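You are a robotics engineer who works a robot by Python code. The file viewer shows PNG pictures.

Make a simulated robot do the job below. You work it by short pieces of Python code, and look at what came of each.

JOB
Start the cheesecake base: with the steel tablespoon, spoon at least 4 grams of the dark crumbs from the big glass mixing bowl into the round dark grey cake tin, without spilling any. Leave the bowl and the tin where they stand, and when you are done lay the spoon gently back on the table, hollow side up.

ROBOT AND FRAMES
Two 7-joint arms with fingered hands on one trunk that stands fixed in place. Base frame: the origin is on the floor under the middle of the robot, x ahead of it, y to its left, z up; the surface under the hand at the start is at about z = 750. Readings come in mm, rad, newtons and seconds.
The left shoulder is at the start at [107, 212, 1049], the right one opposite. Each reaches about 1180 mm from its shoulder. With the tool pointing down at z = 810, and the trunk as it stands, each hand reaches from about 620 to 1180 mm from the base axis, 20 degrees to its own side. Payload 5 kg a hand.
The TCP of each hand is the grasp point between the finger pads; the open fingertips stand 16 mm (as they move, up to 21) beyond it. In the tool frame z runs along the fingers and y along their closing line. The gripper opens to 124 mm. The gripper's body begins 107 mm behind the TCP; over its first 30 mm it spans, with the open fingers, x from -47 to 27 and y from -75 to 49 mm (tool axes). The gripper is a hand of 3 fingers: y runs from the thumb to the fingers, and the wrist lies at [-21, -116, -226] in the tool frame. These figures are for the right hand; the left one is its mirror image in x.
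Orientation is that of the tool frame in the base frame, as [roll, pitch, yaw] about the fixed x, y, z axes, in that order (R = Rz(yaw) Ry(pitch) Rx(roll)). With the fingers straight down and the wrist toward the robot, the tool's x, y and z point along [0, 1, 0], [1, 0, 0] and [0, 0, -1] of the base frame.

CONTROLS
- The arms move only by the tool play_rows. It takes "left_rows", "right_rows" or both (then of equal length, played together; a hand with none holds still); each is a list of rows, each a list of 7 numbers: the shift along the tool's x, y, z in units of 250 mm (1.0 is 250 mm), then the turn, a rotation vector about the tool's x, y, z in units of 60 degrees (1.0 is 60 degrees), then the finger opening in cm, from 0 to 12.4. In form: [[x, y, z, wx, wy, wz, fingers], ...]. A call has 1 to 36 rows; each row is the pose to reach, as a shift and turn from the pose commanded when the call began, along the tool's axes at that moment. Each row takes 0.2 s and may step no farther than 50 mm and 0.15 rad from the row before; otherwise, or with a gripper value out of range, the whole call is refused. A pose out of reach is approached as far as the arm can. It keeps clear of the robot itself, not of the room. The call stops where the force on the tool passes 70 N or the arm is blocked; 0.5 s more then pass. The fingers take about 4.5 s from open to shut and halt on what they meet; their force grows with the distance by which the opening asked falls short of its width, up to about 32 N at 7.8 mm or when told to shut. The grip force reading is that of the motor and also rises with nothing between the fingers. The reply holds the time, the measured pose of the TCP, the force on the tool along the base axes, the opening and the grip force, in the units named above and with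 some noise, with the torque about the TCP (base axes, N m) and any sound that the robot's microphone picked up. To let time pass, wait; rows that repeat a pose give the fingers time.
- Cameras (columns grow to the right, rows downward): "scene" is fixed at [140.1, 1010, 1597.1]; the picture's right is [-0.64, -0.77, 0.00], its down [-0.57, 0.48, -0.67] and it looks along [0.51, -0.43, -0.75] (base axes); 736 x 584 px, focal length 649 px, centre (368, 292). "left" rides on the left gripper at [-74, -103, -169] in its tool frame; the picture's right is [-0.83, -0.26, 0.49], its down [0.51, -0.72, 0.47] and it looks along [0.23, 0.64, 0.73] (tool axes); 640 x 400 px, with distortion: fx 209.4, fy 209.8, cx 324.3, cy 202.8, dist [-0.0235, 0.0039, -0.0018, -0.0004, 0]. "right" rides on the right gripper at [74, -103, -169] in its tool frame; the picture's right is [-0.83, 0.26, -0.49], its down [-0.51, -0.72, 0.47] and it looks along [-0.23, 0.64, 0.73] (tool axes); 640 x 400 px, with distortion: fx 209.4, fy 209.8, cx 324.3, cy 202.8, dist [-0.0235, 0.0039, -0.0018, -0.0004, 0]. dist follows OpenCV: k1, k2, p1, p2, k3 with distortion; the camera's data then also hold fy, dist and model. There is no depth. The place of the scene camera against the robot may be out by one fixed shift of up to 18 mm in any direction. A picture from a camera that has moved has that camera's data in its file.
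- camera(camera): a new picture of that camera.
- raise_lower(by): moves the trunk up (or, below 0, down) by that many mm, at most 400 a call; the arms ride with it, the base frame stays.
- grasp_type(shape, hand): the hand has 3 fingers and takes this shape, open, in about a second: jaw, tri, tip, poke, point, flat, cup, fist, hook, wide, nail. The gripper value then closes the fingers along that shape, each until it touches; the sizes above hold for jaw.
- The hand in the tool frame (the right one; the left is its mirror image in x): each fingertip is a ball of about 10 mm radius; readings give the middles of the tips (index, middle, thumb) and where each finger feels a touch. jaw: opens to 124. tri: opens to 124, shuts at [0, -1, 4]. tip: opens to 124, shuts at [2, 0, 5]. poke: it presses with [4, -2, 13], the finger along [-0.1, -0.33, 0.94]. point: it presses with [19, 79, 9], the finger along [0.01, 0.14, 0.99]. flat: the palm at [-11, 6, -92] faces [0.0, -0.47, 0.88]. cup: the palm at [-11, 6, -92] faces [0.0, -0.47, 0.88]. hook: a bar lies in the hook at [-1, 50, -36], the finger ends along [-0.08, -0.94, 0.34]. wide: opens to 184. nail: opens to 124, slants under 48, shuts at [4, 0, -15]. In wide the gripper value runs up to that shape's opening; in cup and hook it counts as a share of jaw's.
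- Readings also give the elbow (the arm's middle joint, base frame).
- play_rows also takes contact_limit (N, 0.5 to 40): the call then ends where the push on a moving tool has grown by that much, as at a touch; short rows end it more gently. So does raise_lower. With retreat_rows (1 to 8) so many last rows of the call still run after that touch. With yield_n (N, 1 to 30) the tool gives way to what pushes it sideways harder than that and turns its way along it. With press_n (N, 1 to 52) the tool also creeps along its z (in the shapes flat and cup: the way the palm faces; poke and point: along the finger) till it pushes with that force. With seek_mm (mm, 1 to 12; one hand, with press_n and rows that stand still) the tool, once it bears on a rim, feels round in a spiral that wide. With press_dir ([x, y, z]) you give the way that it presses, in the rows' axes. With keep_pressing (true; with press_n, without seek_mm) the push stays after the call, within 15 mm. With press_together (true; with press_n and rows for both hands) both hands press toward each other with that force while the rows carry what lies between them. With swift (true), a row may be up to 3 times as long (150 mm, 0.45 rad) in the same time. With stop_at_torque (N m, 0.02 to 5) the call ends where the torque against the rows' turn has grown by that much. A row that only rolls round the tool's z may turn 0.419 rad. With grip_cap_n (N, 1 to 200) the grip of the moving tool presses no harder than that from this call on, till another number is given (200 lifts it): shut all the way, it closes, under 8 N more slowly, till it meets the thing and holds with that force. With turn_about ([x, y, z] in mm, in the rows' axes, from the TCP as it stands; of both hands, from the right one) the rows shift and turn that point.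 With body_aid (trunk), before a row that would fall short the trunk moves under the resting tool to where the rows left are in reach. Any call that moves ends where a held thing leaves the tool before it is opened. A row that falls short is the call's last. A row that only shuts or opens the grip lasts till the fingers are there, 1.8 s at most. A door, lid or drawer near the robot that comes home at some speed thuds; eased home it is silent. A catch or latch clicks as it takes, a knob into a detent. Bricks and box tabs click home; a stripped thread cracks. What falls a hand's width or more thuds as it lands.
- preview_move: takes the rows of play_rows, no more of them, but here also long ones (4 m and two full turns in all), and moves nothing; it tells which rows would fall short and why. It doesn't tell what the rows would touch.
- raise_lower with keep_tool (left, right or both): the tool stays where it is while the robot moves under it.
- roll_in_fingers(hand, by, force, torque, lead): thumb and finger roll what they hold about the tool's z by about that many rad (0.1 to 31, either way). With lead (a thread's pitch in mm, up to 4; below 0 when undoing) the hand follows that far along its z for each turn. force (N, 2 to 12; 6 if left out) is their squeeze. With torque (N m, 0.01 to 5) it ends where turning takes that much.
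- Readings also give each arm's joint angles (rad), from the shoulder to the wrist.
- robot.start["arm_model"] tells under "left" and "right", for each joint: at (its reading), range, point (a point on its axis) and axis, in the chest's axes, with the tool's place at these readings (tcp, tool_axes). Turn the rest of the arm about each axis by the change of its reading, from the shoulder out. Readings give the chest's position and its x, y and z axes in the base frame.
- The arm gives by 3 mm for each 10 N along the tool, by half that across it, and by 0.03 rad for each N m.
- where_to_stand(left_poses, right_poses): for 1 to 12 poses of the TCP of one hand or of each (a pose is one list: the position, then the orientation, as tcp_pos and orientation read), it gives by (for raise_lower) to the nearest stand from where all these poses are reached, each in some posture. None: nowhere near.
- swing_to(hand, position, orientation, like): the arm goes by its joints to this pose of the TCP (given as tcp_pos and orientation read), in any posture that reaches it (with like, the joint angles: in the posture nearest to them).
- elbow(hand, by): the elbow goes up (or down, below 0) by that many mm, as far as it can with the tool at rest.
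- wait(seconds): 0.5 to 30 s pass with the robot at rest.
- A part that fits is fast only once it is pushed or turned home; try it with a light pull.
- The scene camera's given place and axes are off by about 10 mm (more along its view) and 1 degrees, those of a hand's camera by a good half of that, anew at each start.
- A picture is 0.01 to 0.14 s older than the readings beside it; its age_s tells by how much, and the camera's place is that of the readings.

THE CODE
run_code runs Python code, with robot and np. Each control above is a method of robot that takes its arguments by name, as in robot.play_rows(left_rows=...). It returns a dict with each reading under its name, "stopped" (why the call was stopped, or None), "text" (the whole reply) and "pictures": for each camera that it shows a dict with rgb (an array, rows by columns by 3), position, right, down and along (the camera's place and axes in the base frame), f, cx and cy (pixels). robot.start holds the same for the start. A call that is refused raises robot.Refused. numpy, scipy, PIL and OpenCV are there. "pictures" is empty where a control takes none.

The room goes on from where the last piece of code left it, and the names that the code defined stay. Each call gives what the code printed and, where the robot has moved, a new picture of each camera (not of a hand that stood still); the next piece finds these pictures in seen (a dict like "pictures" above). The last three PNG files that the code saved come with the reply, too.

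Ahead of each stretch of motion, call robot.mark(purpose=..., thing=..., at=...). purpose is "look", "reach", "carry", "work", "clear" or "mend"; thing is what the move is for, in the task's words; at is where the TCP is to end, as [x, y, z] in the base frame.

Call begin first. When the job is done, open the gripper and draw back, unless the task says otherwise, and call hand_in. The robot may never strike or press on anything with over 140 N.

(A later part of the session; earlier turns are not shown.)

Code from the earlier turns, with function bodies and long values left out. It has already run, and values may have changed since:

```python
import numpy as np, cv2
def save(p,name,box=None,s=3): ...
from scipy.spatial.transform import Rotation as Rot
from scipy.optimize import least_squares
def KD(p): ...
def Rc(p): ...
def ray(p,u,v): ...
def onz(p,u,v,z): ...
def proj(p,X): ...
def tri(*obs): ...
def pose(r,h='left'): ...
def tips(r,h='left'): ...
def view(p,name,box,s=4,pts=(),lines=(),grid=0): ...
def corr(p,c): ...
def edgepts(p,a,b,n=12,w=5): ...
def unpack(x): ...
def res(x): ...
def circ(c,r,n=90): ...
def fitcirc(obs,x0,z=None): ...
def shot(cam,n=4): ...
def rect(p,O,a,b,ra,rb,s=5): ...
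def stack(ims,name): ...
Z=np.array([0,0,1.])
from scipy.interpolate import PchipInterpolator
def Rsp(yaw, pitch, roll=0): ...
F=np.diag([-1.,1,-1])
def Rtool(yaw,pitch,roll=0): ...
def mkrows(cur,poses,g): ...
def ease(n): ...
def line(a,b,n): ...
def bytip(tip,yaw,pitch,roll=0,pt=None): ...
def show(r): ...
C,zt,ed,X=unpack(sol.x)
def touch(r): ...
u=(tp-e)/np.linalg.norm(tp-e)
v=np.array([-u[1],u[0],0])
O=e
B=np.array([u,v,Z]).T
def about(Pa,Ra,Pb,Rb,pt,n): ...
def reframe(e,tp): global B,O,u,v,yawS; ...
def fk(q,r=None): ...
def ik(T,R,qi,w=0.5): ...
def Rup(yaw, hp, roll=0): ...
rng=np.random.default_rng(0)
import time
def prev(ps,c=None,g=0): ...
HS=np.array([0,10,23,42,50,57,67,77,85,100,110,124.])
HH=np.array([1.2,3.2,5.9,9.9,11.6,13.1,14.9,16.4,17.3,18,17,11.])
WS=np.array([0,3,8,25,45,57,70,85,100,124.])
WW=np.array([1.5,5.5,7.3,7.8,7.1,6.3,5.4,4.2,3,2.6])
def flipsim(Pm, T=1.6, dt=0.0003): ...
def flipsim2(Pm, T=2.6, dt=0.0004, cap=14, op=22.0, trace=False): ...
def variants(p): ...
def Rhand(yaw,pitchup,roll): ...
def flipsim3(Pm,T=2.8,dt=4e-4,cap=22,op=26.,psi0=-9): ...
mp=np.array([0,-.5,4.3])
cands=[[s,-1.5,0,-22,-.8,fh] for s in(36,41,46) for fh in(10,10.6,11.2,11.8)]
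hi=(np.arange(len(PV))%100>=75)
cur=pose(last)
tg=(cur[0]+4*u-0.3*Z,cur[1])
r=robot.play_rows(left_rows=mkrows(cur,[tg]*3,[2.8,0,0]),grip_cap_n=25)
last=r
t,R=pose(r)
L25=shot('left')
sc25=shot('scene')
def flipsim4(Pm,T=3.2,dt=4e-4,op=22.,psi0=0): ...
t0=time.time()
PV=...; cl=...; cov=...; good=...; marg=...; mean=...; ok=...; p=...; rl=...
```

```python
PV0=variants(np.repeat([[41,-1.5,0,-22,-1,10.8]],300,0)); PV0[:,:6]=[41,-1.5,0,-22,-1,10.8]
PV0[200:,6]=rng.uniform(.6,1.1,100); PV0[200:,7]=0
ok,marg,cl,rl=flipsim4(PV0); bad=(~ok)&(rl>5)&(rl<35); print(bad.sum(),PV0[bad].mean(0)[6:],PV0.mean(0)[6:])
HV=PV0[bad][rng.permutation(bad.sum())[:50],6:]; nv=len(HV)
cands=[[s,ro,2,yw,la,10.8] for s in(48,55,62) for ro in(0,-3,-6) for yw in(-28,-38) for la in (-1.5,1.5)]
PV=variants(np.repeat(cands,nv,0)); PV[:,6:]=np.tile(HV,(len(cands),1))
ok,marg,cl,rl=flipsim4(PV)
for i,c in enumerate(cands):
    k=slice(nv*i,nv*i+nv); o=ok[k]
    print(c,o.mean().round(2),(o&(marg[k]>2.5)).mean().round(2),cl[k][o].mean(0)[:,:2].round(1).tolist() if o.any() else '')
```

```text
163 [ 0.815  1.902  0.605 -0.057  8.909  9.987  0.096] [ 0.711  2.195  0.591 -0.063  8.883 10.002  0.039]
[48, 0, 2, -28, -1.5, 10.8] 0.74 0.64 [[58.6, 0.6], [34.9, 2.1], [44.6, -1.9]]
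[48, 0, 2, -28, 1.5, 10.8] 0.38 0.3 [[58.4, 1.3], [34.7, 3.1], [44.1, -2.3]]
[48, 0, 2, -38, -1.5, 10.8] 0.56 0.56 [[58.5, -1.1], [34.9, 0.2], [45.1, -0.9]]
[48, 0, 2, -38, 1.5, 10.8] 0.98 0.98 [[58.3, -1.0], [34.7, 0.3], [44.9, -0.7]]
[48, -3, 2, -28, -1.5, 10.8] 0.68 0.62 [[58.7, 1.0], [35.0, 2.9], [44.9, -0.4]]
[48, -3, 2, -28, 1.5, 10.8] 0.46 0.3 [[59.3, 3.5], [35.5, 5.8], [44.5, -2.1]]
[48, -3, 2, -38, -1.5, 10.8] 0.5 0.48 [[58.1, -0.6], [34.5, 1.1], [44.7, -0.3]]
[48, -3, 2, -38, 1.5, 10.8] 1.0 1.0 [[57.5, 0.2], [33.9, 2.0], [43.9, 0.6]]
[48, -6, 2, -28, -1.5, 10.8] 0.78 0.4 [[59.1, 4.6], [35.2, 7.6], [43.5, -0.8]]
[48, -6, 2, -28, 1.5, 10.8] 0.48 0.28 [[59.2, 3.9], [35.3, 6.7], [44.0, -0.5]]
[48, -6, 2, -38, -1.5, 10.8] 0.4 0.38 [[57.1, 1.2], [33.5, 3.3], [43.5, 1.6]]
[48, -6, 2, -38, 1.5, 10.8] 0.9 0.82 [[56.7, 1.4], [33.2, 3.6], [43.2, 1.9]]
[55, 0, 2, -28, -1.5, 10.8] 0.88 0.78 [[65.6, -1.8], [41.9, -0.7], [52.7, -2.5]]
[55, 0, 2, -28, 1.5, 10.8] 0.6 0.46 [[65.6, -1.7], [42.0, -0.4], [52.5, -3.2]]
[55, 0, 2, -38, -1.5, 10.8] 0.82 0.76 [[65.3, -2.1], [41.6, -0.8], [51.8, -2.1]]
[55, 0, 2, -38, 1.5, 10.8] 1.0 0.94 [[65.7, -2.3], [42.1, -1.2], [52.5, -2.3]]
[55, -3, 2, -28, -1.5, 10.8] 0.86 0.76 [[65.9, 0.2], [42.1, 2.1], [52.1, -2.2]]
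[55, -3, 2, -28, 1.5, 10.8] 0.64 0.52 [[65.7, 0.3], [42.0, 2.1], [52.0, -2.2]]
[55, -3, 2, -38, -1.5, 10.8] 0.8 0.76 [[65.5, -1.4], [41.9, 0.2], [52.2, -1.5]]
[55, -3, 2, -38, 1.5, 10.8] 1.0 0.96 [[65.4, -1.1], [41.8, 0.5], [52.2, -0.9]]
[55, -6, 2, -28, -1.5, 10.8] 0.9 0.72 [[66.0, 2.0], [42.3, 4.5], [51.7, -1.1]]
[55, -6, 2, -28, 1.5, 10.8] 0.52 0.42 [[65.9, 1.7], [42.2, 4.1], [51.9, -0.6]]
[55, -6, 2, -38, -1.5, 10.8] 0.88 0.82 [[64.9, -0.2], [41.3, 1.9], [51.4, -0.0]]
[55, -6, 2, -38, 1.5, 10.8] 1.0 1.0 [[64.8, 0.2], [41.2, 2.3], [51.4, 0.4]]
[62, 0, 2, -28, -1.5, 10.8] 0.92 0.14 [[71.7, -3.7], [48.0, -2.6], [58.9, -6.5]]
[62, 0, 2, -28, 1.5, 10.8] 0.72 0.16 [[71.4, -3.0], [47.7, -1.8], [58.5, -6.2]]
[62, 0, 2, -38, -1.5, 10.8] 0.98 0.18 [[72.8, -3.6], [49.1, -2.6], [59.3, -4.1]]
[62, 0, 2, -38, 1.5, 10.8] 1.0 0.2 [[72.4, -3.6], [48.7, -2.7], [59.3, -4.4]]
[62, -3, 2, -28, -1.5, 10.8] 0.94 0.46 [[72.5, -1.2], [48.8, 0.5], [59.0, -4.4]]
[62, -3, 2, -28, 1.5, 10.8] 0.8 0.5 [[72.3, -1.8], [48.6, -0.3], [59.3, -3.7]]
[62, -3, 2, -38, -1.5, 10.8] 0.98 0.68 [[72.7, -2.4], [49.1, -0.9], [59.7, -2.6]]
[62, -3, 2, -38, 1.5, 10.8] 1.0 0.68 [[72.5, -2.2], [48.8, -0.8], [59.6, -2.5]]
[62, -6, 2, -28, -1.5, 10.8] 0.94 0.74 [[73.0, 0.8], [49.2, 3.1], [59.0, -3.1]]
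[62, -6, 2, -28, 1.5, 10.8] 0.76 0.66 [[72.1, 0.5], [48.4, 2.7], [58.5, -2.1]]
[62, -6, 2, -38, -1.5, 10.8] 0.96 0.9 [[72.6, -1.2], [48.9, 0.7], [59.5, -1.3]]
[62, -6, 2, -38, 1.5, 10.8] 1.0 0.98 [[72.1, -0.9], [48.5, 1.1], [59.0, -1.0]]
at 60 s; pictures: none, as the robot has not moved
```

```python
t0=time.time()
HV=HV[:30]; nv=len(HV)
cands=[[s,ro,2,yw,la,10.8] for s,ro in((48,-2),(55,-2),(55,-5),(62,-3),(62,-6)) for yw in(-28,-38,-46) for la in (-4.5,-1.5,1.5)]
PV=variants(np.repeat(cands,nv,0)); PV[:,6:]=np.tile(HV,(len(cands),1))
ok,marg,cl,rl=flipsim4(PV,T=4.4,op=54.)
for i,c in enumerate(cands):
    k=slice(nv*i,nv*i+nv); o=ok[k]
    print(c,o.mean().round(2),(o&(marg[k]>2.5)).mean().round(2),cl[k][o].mean(0)[:,:2].round(1).tolist() if o.any() else '')
print(time.time()-t0)
```

```text
[48, -2, 2, -28, -4.5, 10.8] 0.9 0.9 [[58.4, 0.4], [34.8, 2.1], [45.2, 0.5]]
[48, -2, 2, -28, -1.5, 10.8] 0.7 0.5 [[59.5, 2.9], [35.7, 5.1], [44.8, -1.5]]
[48, -2, 2, -28, 1.5, 10.8] 0.53 0.43 [[58.0, 2.3], [34.3, 4.2], [44.0, -0.6]]
[48, -2, 2, -38, -4.5, 10.8] 1.0 1.0 [[58.4, 0.4], [34.8, 2.0], [45.3, 0.6]]
[48, -2, 2, -38, -1.5, 10.8] 1.0 1.0 [[58.0, 0.4], [34.4, 2.1], [44.7, 0.7]]
[48, -2, 2, -38, 1.5, 10.8] 0.93 0.93 [[57.6, 0.5], [34.0, 2.1], [44.2, 0.7]]
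[48, -2, 2, -46, -4.5, 10.8] 1.0 1.0 [[59.0, 0.2], [35.5, 1.8], [45.9, 0.4]]
[48, -2, 2, -46, -1.5, 10.8] 1.0 1.0 [[57.4, 0.5], [33.9, 2.1], [44.2, 0.8]]
[48, -2, 2, -46, 1.5, 10.8] 1.0 1.0 [[57.3, 0.6], [33.7, 2.2], [44.1, 0.9]]
[55, -2, 2, -28, -4.5, 10.8] 1.0 0.87 [[65.9, 0.1], [42.2, 1.8], [52.3, -2.1]]
[55, -2, 2, -28, -1.5, 10.8] 0.83 0.73 [[65.6, 0.4], [41.9, 2.0], [52.2, -1.7]]
[55, -2, 2, -28, 1.5, 10.8] 0.53 0.5 [[65.1, 0.1], [41.5, 1.7], [52.0, -1.3]]
[55, -2, 2, -38, -4.5, 10.8] 1.0 1.0 [[65.9, -0.7], [42.4, 0.9], [53.0, -0.8]]
[55, -2, 2, -38, -1.5, 10.8] 1.0 1.0 [[65.0, -0.7], [41.4, 0.8], [52.0, -0.7]]
[55, -2, 2, -38, 1.5, 10.8] 1.0 1.0 [[65.1, -0.8], [41.5, 0.7], [51.9, -0.6]]
[55, -2, 2, -46, -4.5, 10.8] 1.0 1.0 [[66.1, -0.6], [42.5, 0.9], [53.0, -0.6]]
[55, -2, 2, -46, -1.5, 10.8] 1.0 1.0 [[65.6, -0.7], [42.0, 0.8], [52.6, -0.6]]
[55, -2, 2, -46, 1.5, 10.8] 1.0 1.0 [[65.1, -0.6], [41.5, 0.8], [52.1, -0.5]]
[55, -5, 2, -28, -4.5, 10.8] 1.0 0.8 [[66.2, 2.1], [42.5, 4.4], [52.2, 0.7]]
[55, -5, 2, -28, -1.5, 10.8] 0.77 0.33 [[67.2, 5.6], [43.1, 8.7], [50.8, -2.2]]
[55, -5, 2, -28, 1.5, 10.8] 0.47 0.17 [[66.9, 5.8], [42.9, 8.9], [50.8, -2.1]]
[55, -5, 2, -38, -4.5, 10.8] 1.0 0.93 [[65.7, 1.4], [42.0, 3.5], [51.8, 1.7]]
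[55, -5, 2, -38, -1.5, 10.8] 0.97 0.83 [[64.6, 1.6], [40.9, 3.5], [51.0, 2.0]]
[55, -5, 2, -38, 1.5, 10.8] 0.97 0.73 [[65.1, 1.9], [41.3, 4.1], [50.6, 1.5]]
[55, -5, 2, -46, -4.5, 10.8] 1.0 0.8 [[64.9, 1.5], [41.3, 3.5], [51.6, 1.8]]
[55, -5, 2, -46, -1.5, 10.8] 1.0 0.83 [[64.0, 1.7], [40.4, 3.7], [50.5, 1.9]]
[55, -5, 2, -46, 1.5, 10.8] 0.9 0.8 [[63.3, 1.6], [39.8, 3.6], [50.4, 2.0]]
[62, -3, 2, -28, -4.5, 10.8] 0.97 0.87 [[72.5, -0.7], [48.8, 0.8], [59.7, -1.7]]
[62, -3, 2, -28, -1.5, 10.8] 0.9 0.77 [[72.1, -0.5], [48.4, 1.0], [59.1, -2.3]]
[62, -3, 2, -28, 1.5, 10.8] 0.63 0.53 [[72.8, -0.1], [49.1, 1.6], [59.6, -2.6]]
[62, -3, 2, -38, -4.5, 10.8] 1.0 1.0 [[73.1, -1.2], [49.5, 0.4], [60.2, -1.4]]
[62, -3, 2, -38, -1.5, 10.8] 1.0 0.97 [[72.4, -1.1], [48.6, 0.4], [58.9, -1.2]]
[62, -3, 2, -38, 1.5, 10.8] 1.0 0.97 [[72.6, -1.2], [48.9, 0.4], [59.7, -1.3]]
[62, -3, 2, -46, -4.5, 10.8] 1.0 0.9 [[73.3, -1.0], [49.6, 0.6], [60.3, -1.2]]
[62, -3, 2, -46, -1.5, 10.8] 1.0 0.93 [[72.3, -0.8], [48.7, 0.8], [59.4, -1.1]]
[62, -3, 2, -46, 1.5, 10.8] 1.0 0.97 [[72.2, -0.9], [48.6, 0.7], [59.5, -1.1]]
[62, -6, 2, -28, -4.5, 10.8] 1.0 0.73 [[73.3, 2.1], [49.5, 4.4], [59.1, -0.2]]
[62, -6, 2, -28, -1.5, 10.8] 0.9 0.53 [[73.7, 3.6], [49.8, 6.4], [58.5, -1.2]]
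[62, -6, 2, -28, 1.5, 10.8] 0.53 0.2 [[73.1, 5.3], [49.2, 8.4], [57.6, -2.7]]
[62, -6, 2, -38, -4.5, 10.8] 1.0 0.83 [[73.2, 1.1], [49.5, 3.3], [59.8, 1.1]]
[62, -6, 2, -38, -1.5, 10.8] 1.0 0.9 [[72.0, 1.0], [48.3, 3.1], [58.7, 1.1]]
[62, -6, 2, -38, 1.5, 10.8] 0.93 0.77 [[71.8, 1.2], [48.0, 3.4], [57.9, 1.3]]
[62, -6, 2, -46, -4.5, 10.8] 1.0 0.8 [[72.0, 1.4], [48.4, 3.6], [58.9, 1.4]]
[62, -6, 2, -46, -1.5, 10.8] 0.97 0.7 [[70.9, 1.5], [47.3, 3.6], [57.7, 1.5]]
[62, -6, 2, -46, 1.5, 10.8] 1.0 0.8 [[70.8, 1.4], [47.2, 3.6], [57.7, 1.5]]
36.160313844680786
at 60 s; pictures: none, as the robot has not moved
```

```python
cands=[[s,ro,2,-42,-3,fh] for s in(40,44,48,52) for ro in(1,-2) for fh in (10.8,11.8)]
PV=variants(np.repeat(cands,nv,0)); PV[:,6:]=np.tile(HV,(len(cands),1))
ok,marg,cl,rl=flipsim4(PV,T=4.2,op=48.)
for i,c in enumerate(cands):
    k=slice(nv*i,nv*i+nv); o=ok[k]
    print(c,o.mean().round(2),(o&(marg[k]>2.5)).mean().round(2),cl[k][o].mean(0)[:,:2].round(1).tolist() if o.any() else '')
stack([rect(corr(L25,C['left']),O+13*Z,u,v,(-20,220),(-40,40)),rect(corr(sc25,C['scene']),O+3*Z,u,v,(-20,220),(-30,30))],'a.png')
```

```text
[40, 1, 2, -42, -3, 10.8] 1.0 1.0 [[50.0, -0.0], [26.4, 1.2], [36.5, 0.4]]
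[40, 1, 2, -42, -3, 11.8] 1.0 1.0 [[50.1, 0.7], [26.5, 2.0], [36.6, 1.2]]
[40, -2, 2, -42, -3, 10.8] 0.93 0.93 [[49.0, 1.4], [25.4, 3.0], [35.5, 2.0]]
[40, -2, 2, -42, -3, 11.8] 0.8 0.67 [[48.6, 2.7], [24.9, 4.3], [34.6, 3.3]]
[44, 1, 2, -42, -3, 10.8] 1.0 1.0 [[54.5, -0.6], [30.9, 0.6], [41.2, -0.3]]
[44, 1, 2, -42, -3, 11.8] 1.0 1.0 [[53.8, 0.2], [30.2, 1.5], [40.5, 0.5]]
[44, -2, 2, -42, -3, 10.8] 1.0 0.97 [[53.2, 1.1], [29.6, 2.6], [39.7, 1.5]]
[44, -2, 2, -42, -3, 11.8] 0.97 0.93 [[53.4, 2.0], [29.7, 3.7], [39.6, 2.5]]
[48, 1, 2, -42, -3, 10.8] 1.0 1.0 [[59.0, -1.2], [35.3, -0.1], [45.5, -1.0]]
[48, 1, 2, -42, -3, 11.8] 1.0 1.0 [[57.9, -0.3], [34.3, 0.8], [44.7, -0.2]]
[48, -2, 2, -42, -3, 10.8] 1.0 1.0 [[58.3, 0.3], [34.7, 1.9], [45.2, 0.6]]
[48, -2, 2, -42, -3, 11.8] 0.97 0.97 [[57.8, 1.4], [34.2, 3.0], [44.5, 1.7]]
[52, 1, 2, -42, -3, 10.8] 1.0 1.0 [[63.3, -1.9], [39.8, -0.8], [50.1, -1.9]]
[52, 1, 2, -42, -3, 11.8] 1.0 1.0 [[62.8, -1.0], [39.2, 0.1], [49.7, -0.9]]
[52, -2, 2, -42, -3, 10.8] 1.0 1.0 [[62.8, -0.5], [39.2, 1.0], [49.6, -0.4]]
[52, -2, 2, -42, -3, 11.8] 1.0 1.0 [[62.2, 0.8], [38.7, 2.4], [49.2, 1.0]]
at 60 s; pictures: a.png
```

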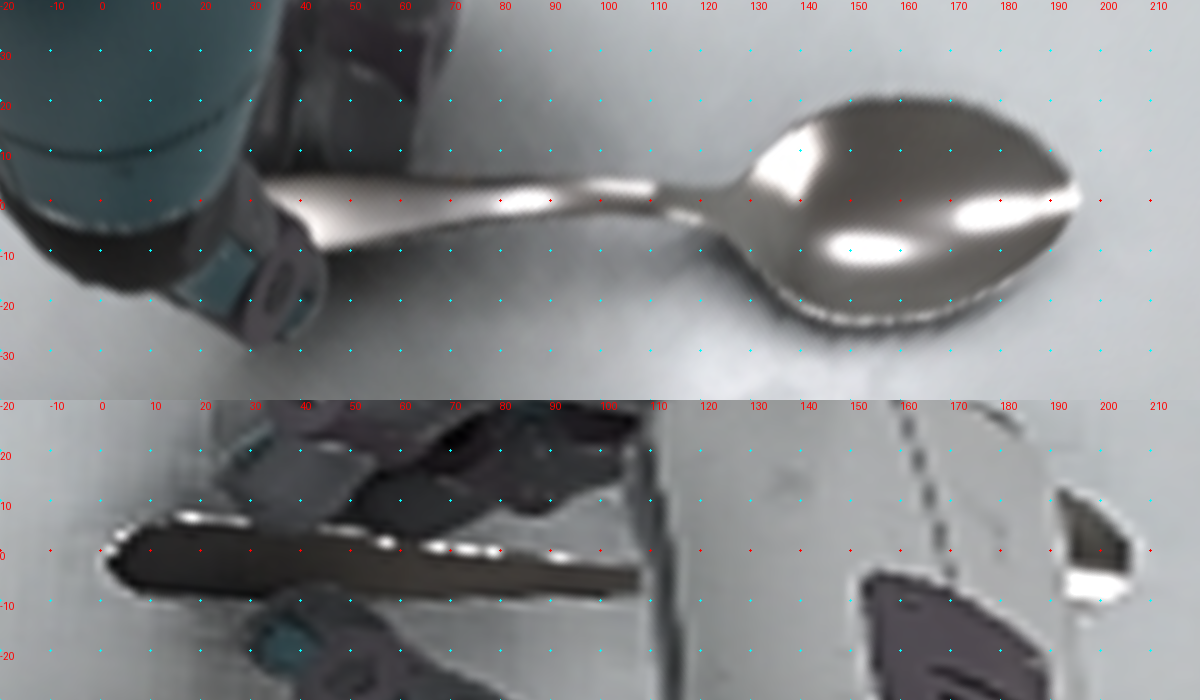

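```python
cur=pose(last); c0=(cur[0]-1.1*Z,cur[1])
RJ=Rhand(yawS-42,1,-0.3)
G=O+44*u-3*v-RJ@mp; G[2]=767.3
robot.mark(purpose='mend',thing='steel tablespoon',at=[float(a) for a in G])
up=(cur[0]+1.5*Z,cur[1])
ps=[up,up]+line(up,(G,RJ),7)
r=robot.play_rows(left_rows=mkrows(c0,ps,4.4))
show(r); last=r; touch(r)
t,R=pose(r); print((tips(r)-O)@B,(t+R@mp-O)@B)
L26=shot('left'); sc26=shot('scene')
view(sc26,'b.png',(360,290,450,375),10,proj(corr(sc26,C['scene']),tips(r)),grid=10)
```

```text
stopped: None
t: 62.1
left_tcp_pos: [604.9, 509.3, 767.7]
left_orientation: [-3.135, 0.013, 1.756]
left_contact_force: [0.2, 0.1, -0.3]
left_torque: [0.02, 0.02, 0.01]
left_opening: 45.7
left_grasp_force: 0.1
left_shape: jaw
left_fingertips: [[-8.4, 32.1, 5.1], [15.7, 30.7, 4.7], [0.1, -33.1, 2.5]]
left_joint angles: [0.01, 1.354, 0.637, 2.185, 1.011, -1.143, 0.74]
left_elbow: [82.8, 681.3, 965.9]
left joints allow a turn about the tool's z of: [3.665, -2.618]
touch-tip: [None, None, None]
[[ 71.102  16.558  12.498]
 [ 52.222  31.606  12.594]
 [ 21.235 -26.277  15.417]] [43.082 -2.097 13.404]
at 62 s; pictures: scene, left, b.png
```

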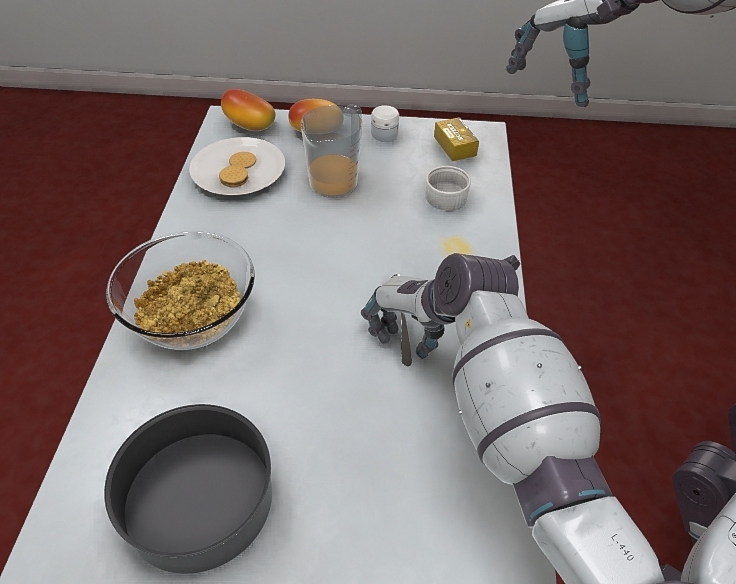

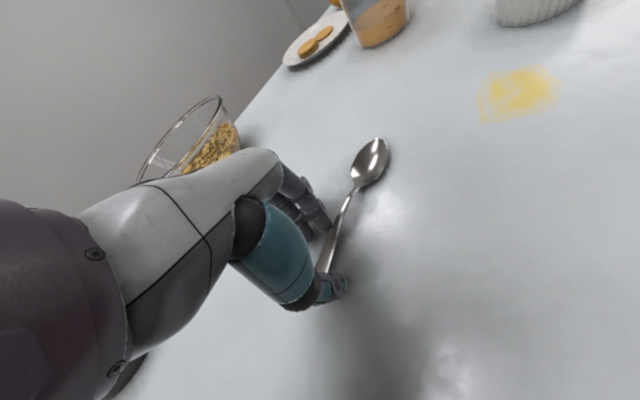

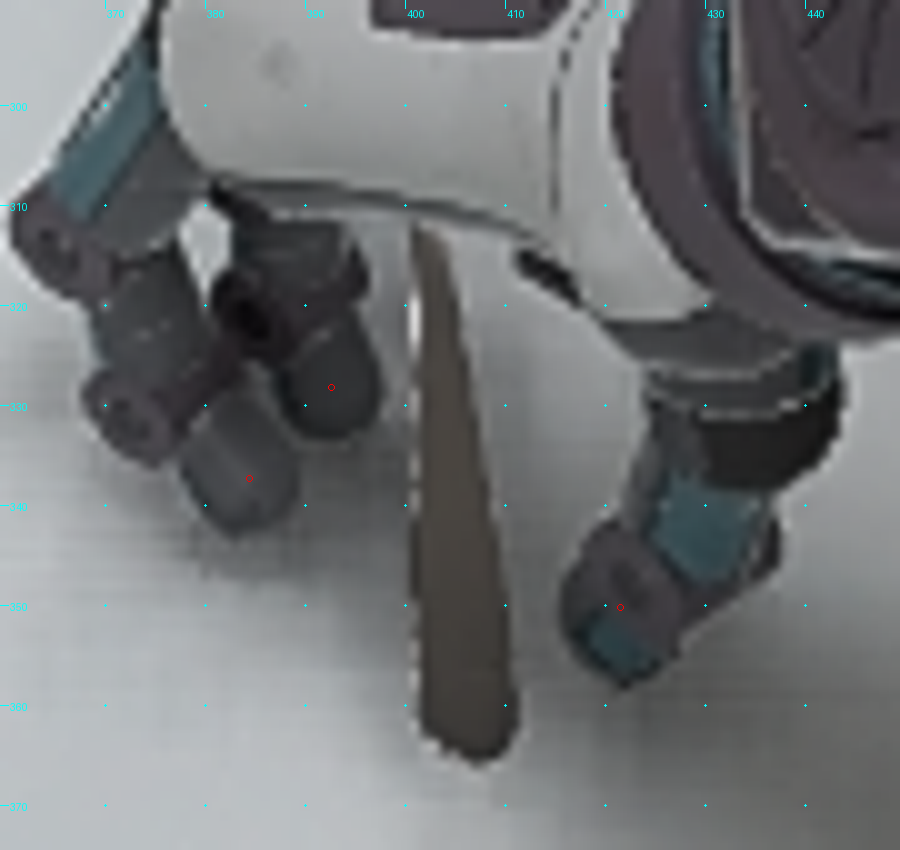

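```python
cur=pose(last); tg=(cur[0]+1*u-1.5*v-1.8*Z,cur[1])
robot.mark(purpose='reach',thing='steel tablespoon',at=[float(a) for a in tg[0]])
r=robot.play_rows(left_rows=mkrows(cur,[tg]*3,0),grip_cap_n=25)
show(r); last=r; touch(r)
t,R=pose(r); print((tips(r)-O)@B,(t+R@mp-O)@B)
L27=shot('left'); sc27=shot('scene')
view(sc27,'b.png',(360,290,450,375),10,proj(corr(sc27,C['scene']),tips(r)),grid=10)
view(L27,'c.png',(280,110,500,300),5,proj(corr(L27,C['left']),tips(r)),grid=10)
```

```text
stopped: None
t: 63.2
left_tcp_pos: [605.0, 507.6, 766.1]
left_orientation: [-3.135, 0.015, 1.758]
left_contact_force: [1.3, 0.3, 1.4]
left_mean force: [0.35, 0.3, 1.67]
left_torque: [-0.02, -0.06, 0.01]
left_opening: 29.1
left_grasp_force: 0.2
left_shape: jaw
left_fingertips: [[-8.2, 22.1, 5.2], [15.8, 20.7, 4.6], [-1.0, -24.6, 3.1]]
left_touch: [[-12.2, 22.4, 13.7], -, [-1.8, -26.2, 13.4]]
left_joint angles: [0.01, 1.354, 0.634, 2.189, 1.004, -1.141, 0.75]
left_elbow: [81.5, 683.0, 966.1]
left joints allow a turn about the tool's z of: [3.665, -2.618]
touch-tip: [[-4.0, 0.3, 8.5], None, [-0.8, -1.6, 10.3]]
[[ 65.379   7.992  10.878]
 [ 46.542  22.939  11.127]
 [ 28.889 -22.014  13.178]] [44.203 -3.39  11.804]
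at 63 s; pictures: scene, left, b.png, c.png
```

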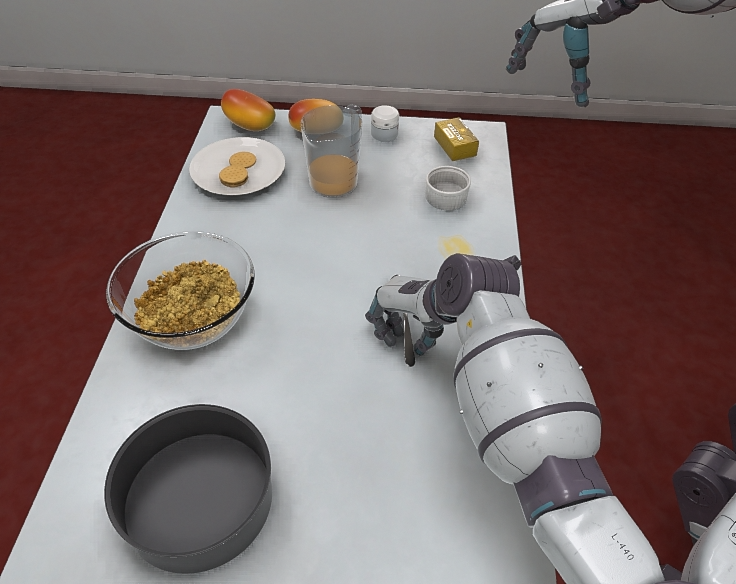

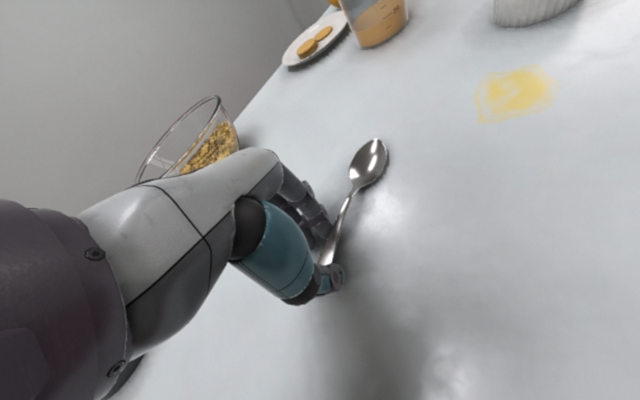

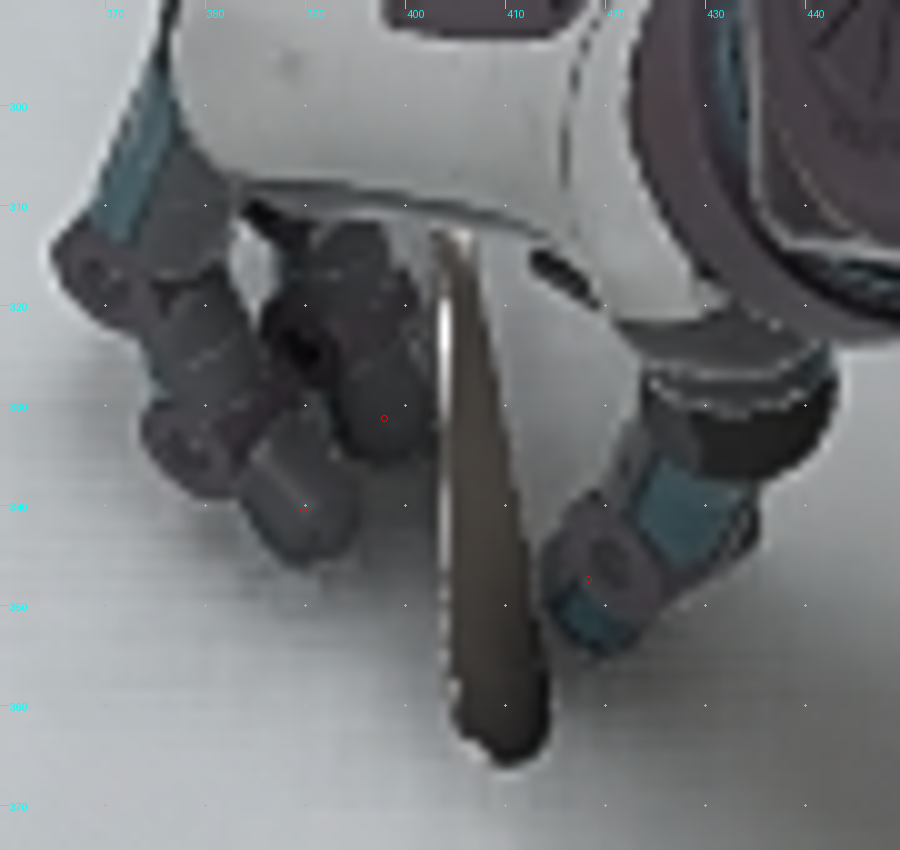

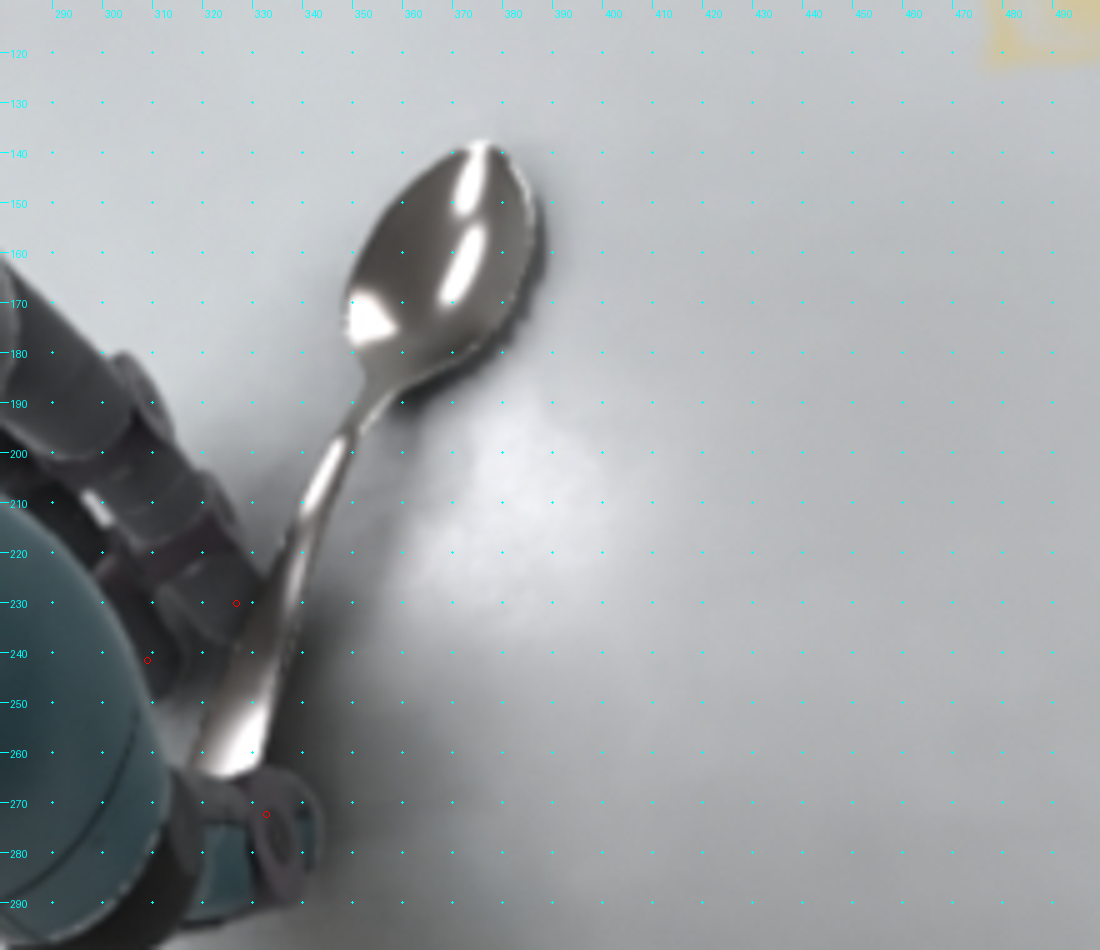

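```python
r=robot.play_rows(left_rows=[[0,0,0,0,0,0,0]]*7,grip_cap_n=25)
show(r); last=r; touch(r)
t,R=pose(r); print((tips(r)-O)@B,(t+R@mp-O)@B)
L27=shot('left'); sc27=shot('scene')
view(sc27,'b.png',(360,290,450,375),10,proj(corr(sc27,C['scene']),tips(r)),grid=10)
view(L27,'c.png',(280,110,500,300),5,proj(corr(L27,C['left']),tips(r)),grid=10)
```

```text
stopped: None
t: 64.9
left_tcp_pos: [604.4, 507.1, 765.1]
left_orientation: [-3.133, 0.013, 1.758]
left_contact_force: [-0.8, 1.0, 0.2]
left_mean force: [0.5, 0.11, 1.39]
left_torque: [0.02, 0.01, 0.0]
left_opening: 5.1
left_grasp_force: 24.5
left_shape: jaw
left_fingertips: [[-9.6, 8.4, 2.9], [16.0, 5.8, 2.7], [-1.6, -9.6, 1.2]]
left_touch: [[-9.8, 1.3, 2.3], [14.9, -0.7, 2.2], [-0.2, -1.9, 2.9]]
left_joint angles: [0.009, 1.356, 0.632, 2.189, 1.004, -1.141, 0.75]
left_elbow: [81.5, 683.0, 966.1]
left joints allow a turn about the tool's z of: [3.665, -2.618]
touch-tip: [[-0.2, -7.1, -0.6], [-1.1, -6.5, -0.5], [1.4, 7.7, 1.7]]
[[ 57.103  -3.887  12.253]
 [ 36.276  11.225  12.143]
 [ 39.14  -11.959  14.003]] [44.02  -4.153 10.805]
at 65 s; pictures: scene, left, b.png, c.png
```

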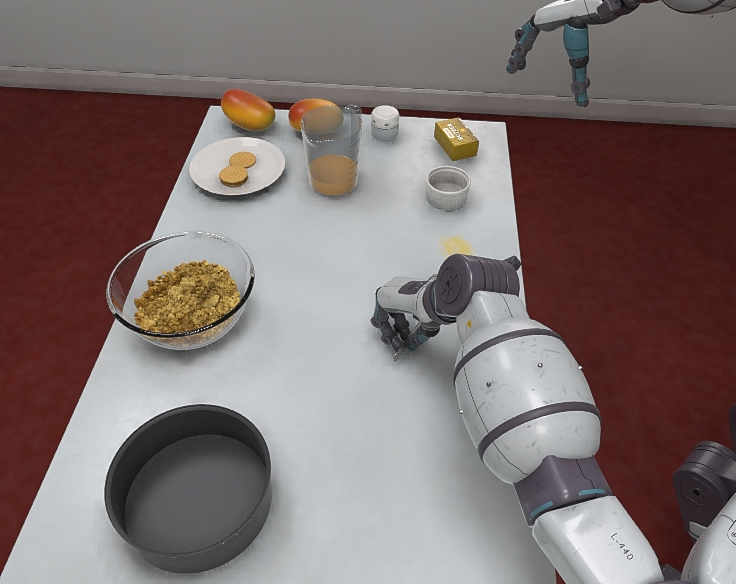

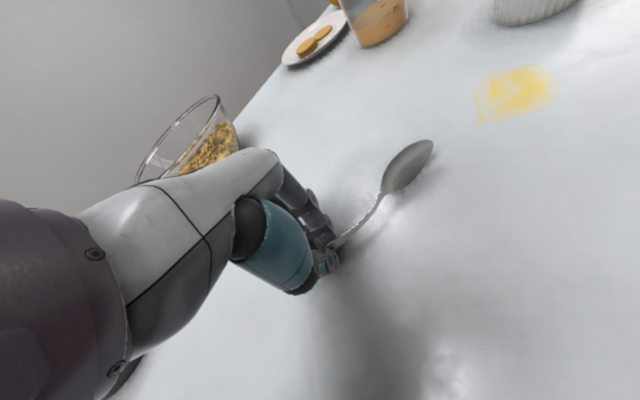

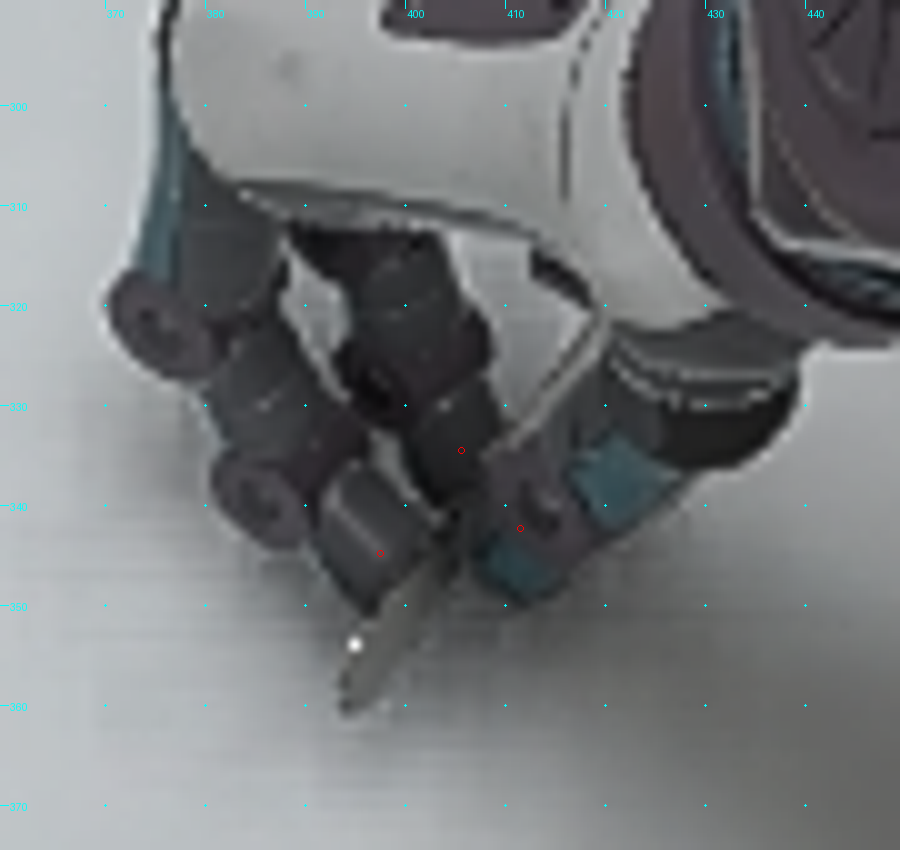

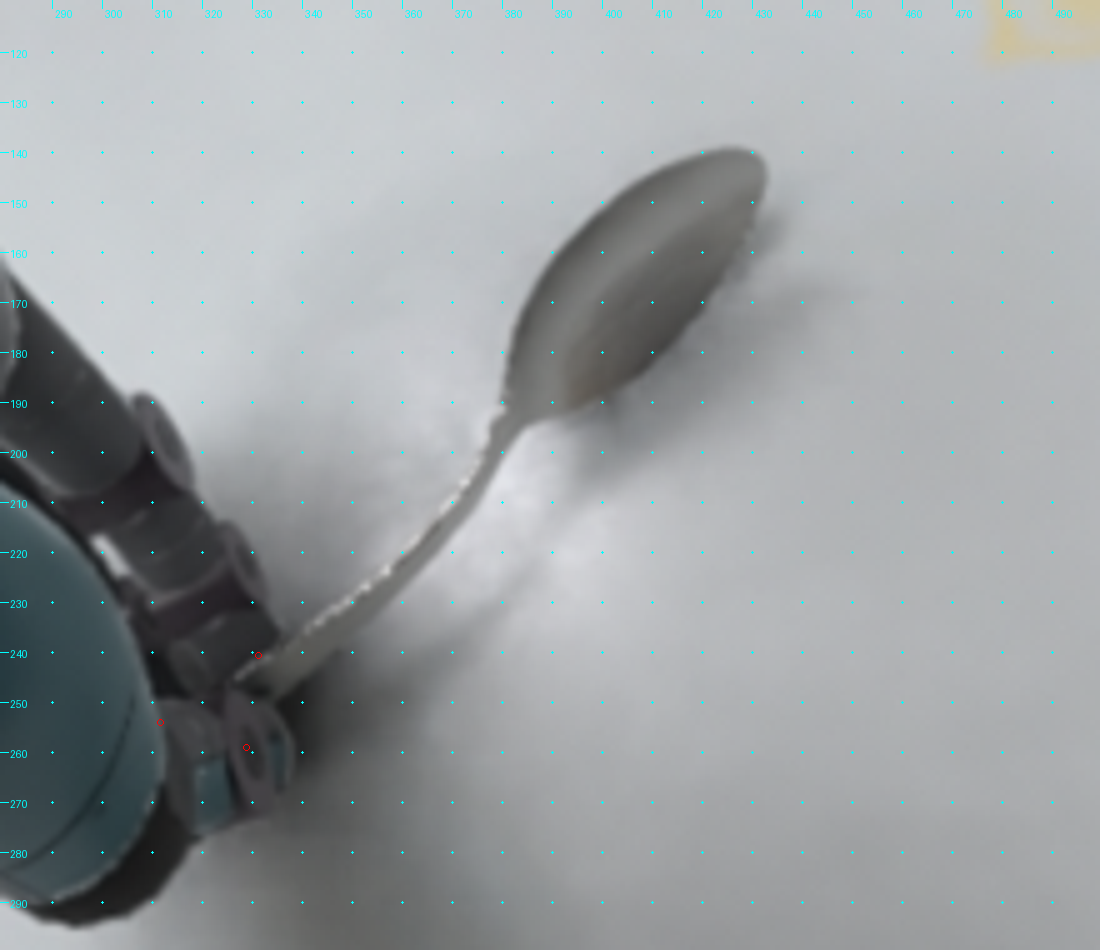

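```python
r27=last
RS=np.array([121,125,128,131,135,140,150,160,170,180,188,192,194.]);RW=np.array([2.8,4,6.5,10.5,14.5,17.5,20.2,20.4,18.6,13.8,7.8,3.8,0])
si=np.r_[np.linspace(121,190,60),191,192,193,193.6,194]; wi=PchipInterpolator(RS,RW)(si); zi=np.interp(si,[121,128,194],[12,10.5,14.5])
RIM=np.r_[np.c_[si,wi,zi],np.c_[si,-wi,zi][::-1]]
sh=np.r_[0,1.5,3,5,8,np.linspace(12,121,40)]; HC=np.c_[sh,0*sh,PchipInterpolator(HS,HH)(sh)]; HW=np.interp(sh,WS,WW)[:,None]*np.array([0,1,0])
OUT=np.r_[HC+HW,RIM,(HC-HW)[::-1]]
def dpoly(pts,poly):
    a=poly[:-1];b=poly[1:]-a; bb=(b*b).sum(1)+1e-9; o=[]
    for p_ in np.array(pts,float):
        tt=np.clip(((p_-a)*b).sum(1)/bb,0,1); d=p_-(a+tt[:,None]*b); dd=np.hypot(*d.T); j=dd.argmin(); o.append(dd[j]*np.sign(b[j,0]*d[j,1]-b[j,1]*d[j,0]+1e-12))
    return np.array(o)
Rn=F.T@Rsp(0,0,90)@Rsp(0,13)   # spoon axes in tool frame, first guess
def sp_tool(x):
    Rs=Rot.from_rotvec(x[3:]/100).as_matrix()@Rn; return x[:3]-Rs@np.array([41,0,9.7]),Rs
def spw(pts,x,po):
    ts,Rs=sp_tool(x); return (np.atleast_2d(pts)@Rs.T+ts)@po[1].T+po[0]
qL=corr(L27,C['left']); qS=corr(sc27,C['scene']); po=pose(r27)
rimpx=[(381,180),(384,170),(390,160),(400,150),(410,143.3),(425,139),(431,141),(433,146),(430.3,157),(424,168.5),(414,181),(402,189.3),(390,193.7)]
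def fr(x):
    ts,Rs=sp_tool(x); tl=(np.array(r27['left_touch'])-ts)@Rs
    return np.r_[dpoly(rimpx,proj(qL,spw(RIM,x,po))),dpoly([(381,197),(373,209.3),(360,225),(345,237.3)],proj(qL,spw(HC,x,po))),.5*(proj(qS,spw(HC[0],x,po))[0]-[393.7,360.5]),.7*(tl[:,2]-np.interp(tl[:,0],HS,HH))]
s=least_squares(fr,np.array([0,-1,3,0,0,0.])); xs=s.x; ts,Rs=sp_tool(xs); print(xs,s.fun.round(1)); print(Rs,ts); print('touch in spoon',(np.array(r27['left_touch'])-ts)@Rs)
print('lowest',spw(RIM,xs,po)[:,2].min(),spw(np.r_[HC+HW,HC-HW],xs,po)[:,2].min())
view(L27,'c.png',(280,110,500,300),5,lines=[proj(qL,spw(OUT,xs,po))])
R27=shot('right'); view(R27,'a.png',(0,170,200,340),5,lines=[proj(corr(R27,C['right']),spw(OUT,xs,po))])
```

```text
[  0.284  -0.706   4.144  24.895 -13.142  -9.603] [-0.3 -0.1 -0.3 -0.1 -0.2 -0.4  1.2 -0.5 -1.   0.   0.2  1.3 -0.1  0.4 -0.2  1.  -0.1  0.1  0.2 -0.3 -0.7  1.1]
[[-0.944  0.141 -0.298]
 [ 0.325  0.239 -0.915]
 [-0.058 -0.961 -0.272]] [41.879 -5.156  9.158]
touch in spoon [[51.277  0.826 11.374]
 [27.318  3.935  5.862]
 [41.141  0.842 11.275]]
lowest 749.5772211597194 749.791334947626
at 65 s; pictures: c.png, a.png
```

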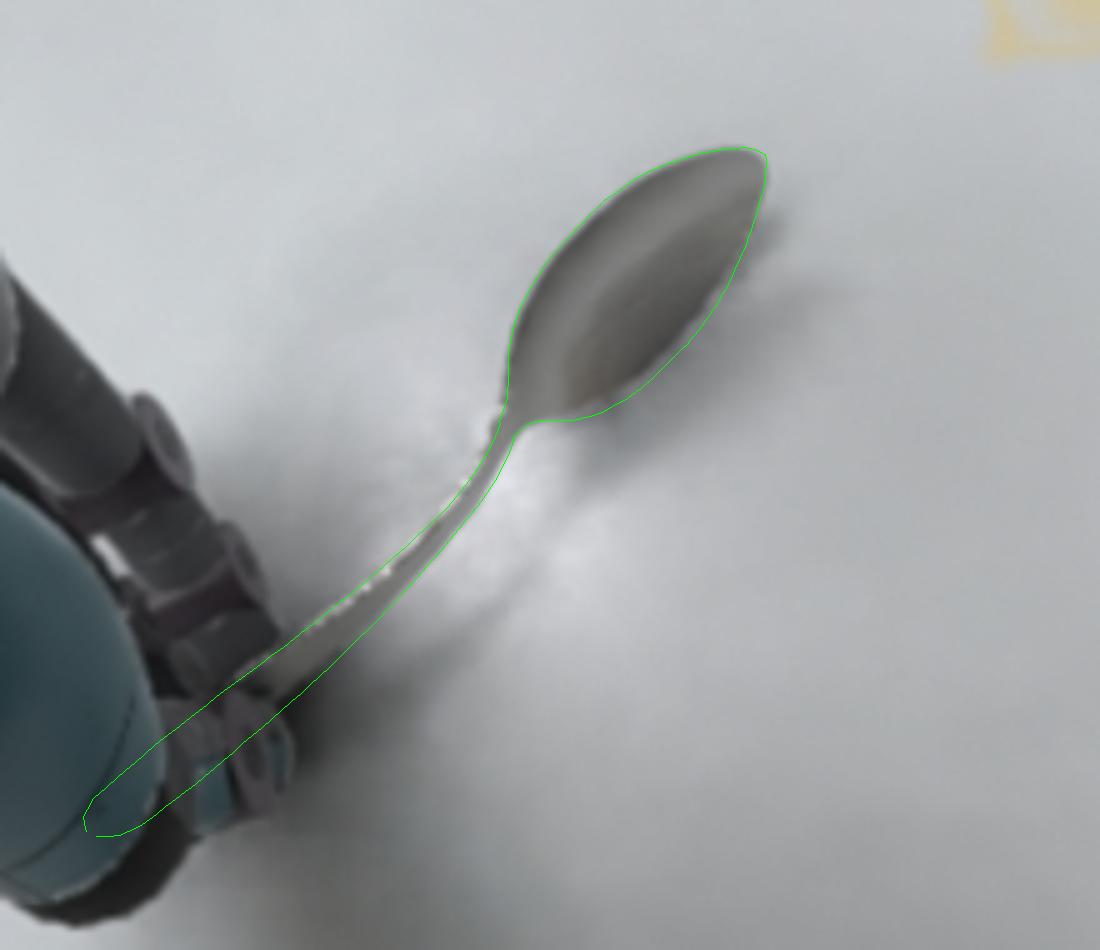

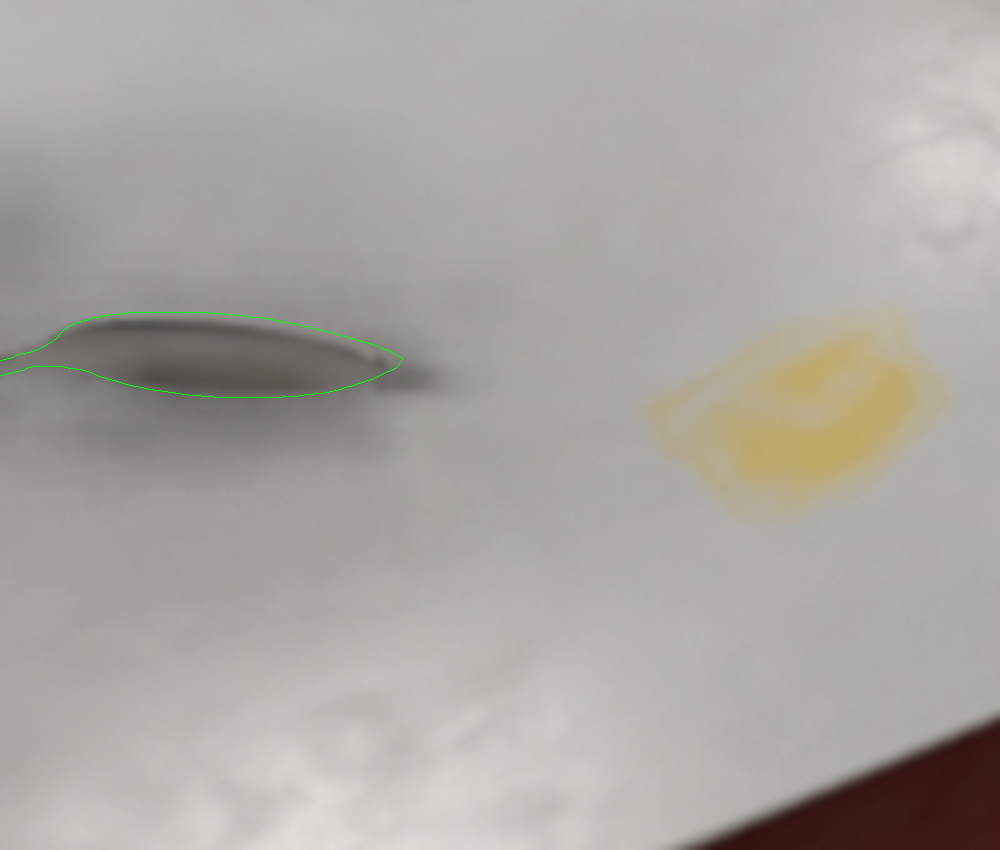

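```python
def onx(p,uv,po,x):
    o,d=ray(p,*uv); o=(o-po[0])@po[1]; d=d@po[1]; return o+d*(x-o[0])/d[0]
print('mid DIP',onx(qS,(386,340),po,25),'PIP',onx(qS,(375,322),po,26),'thumb IP',onx(qS,(414.5,338.5),po,9))
print('idx DIP',onx(qL,(329,224),po,-19),'PIP',onx(qL,(313,199),po,-21))
cur=pose(last)
robot.mark(purpose='carry',thing='steel tablespoon',at=[975,680,950])
r=robot.play_rows(left_rows=mkrows(cur,line(cur,(cur[0]+25*Z,cur[1]),5),0),grip_cap_n=30)
show(r); last=r; touch(r)
L28=shot('left'); sc28=shot('scene')
view(L28,'c.png',(280,110,500,300),5,lines=[proj(corr(L28,C['left']),spw(OUT,xs,pose(r)))],grid=10)
```

```text
mid DIP [25.    22.834 -5.528] PIP [ 26.     45.156 -35.536] thumb IP [  9.    -21.185 -28.965]
idx DIP [-19.     16.147 -13.727] PIP [-21.     31.819 -39.769]
stopped: None
t: 66.2
left_tcp_pos: [604.8, 510.0, 791.4]
left_orientation: [-3.133, 0.013, 1.758]
left_contact_force: [0.3, -0.4, -0.5]
left_torque: [0.0, 0.03, 0.02]
left_opening: 2.2
left_grasp_force: 29.7
left_shape: jaw
left_fingertips: [[-6.7, 6.0, 4.5], [14.9, 4.9, 3.6], [-0.3, -10.1, 1.9]]
left_touch: [[-7.8, 0.4, 3.0], [12.5, -1.9, 2.7], [-0.2, -3.1, 3.1]]
left_joint angles: [0.031, 1.354, 0.674, 2.194, 1.047, -1.19, 0.728]
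left_elbow: [82.3, 686.0, 965.9]
left joints allow a turn about the tool's z of: [3.665, -2.618]
touch-tip: [[-1.1, -5.6, -1.5], [-2.4, -6.8, -0.9], [0.1, 7.0, 1.2]]
at 66 s; pictures: scene, left, c.png
```

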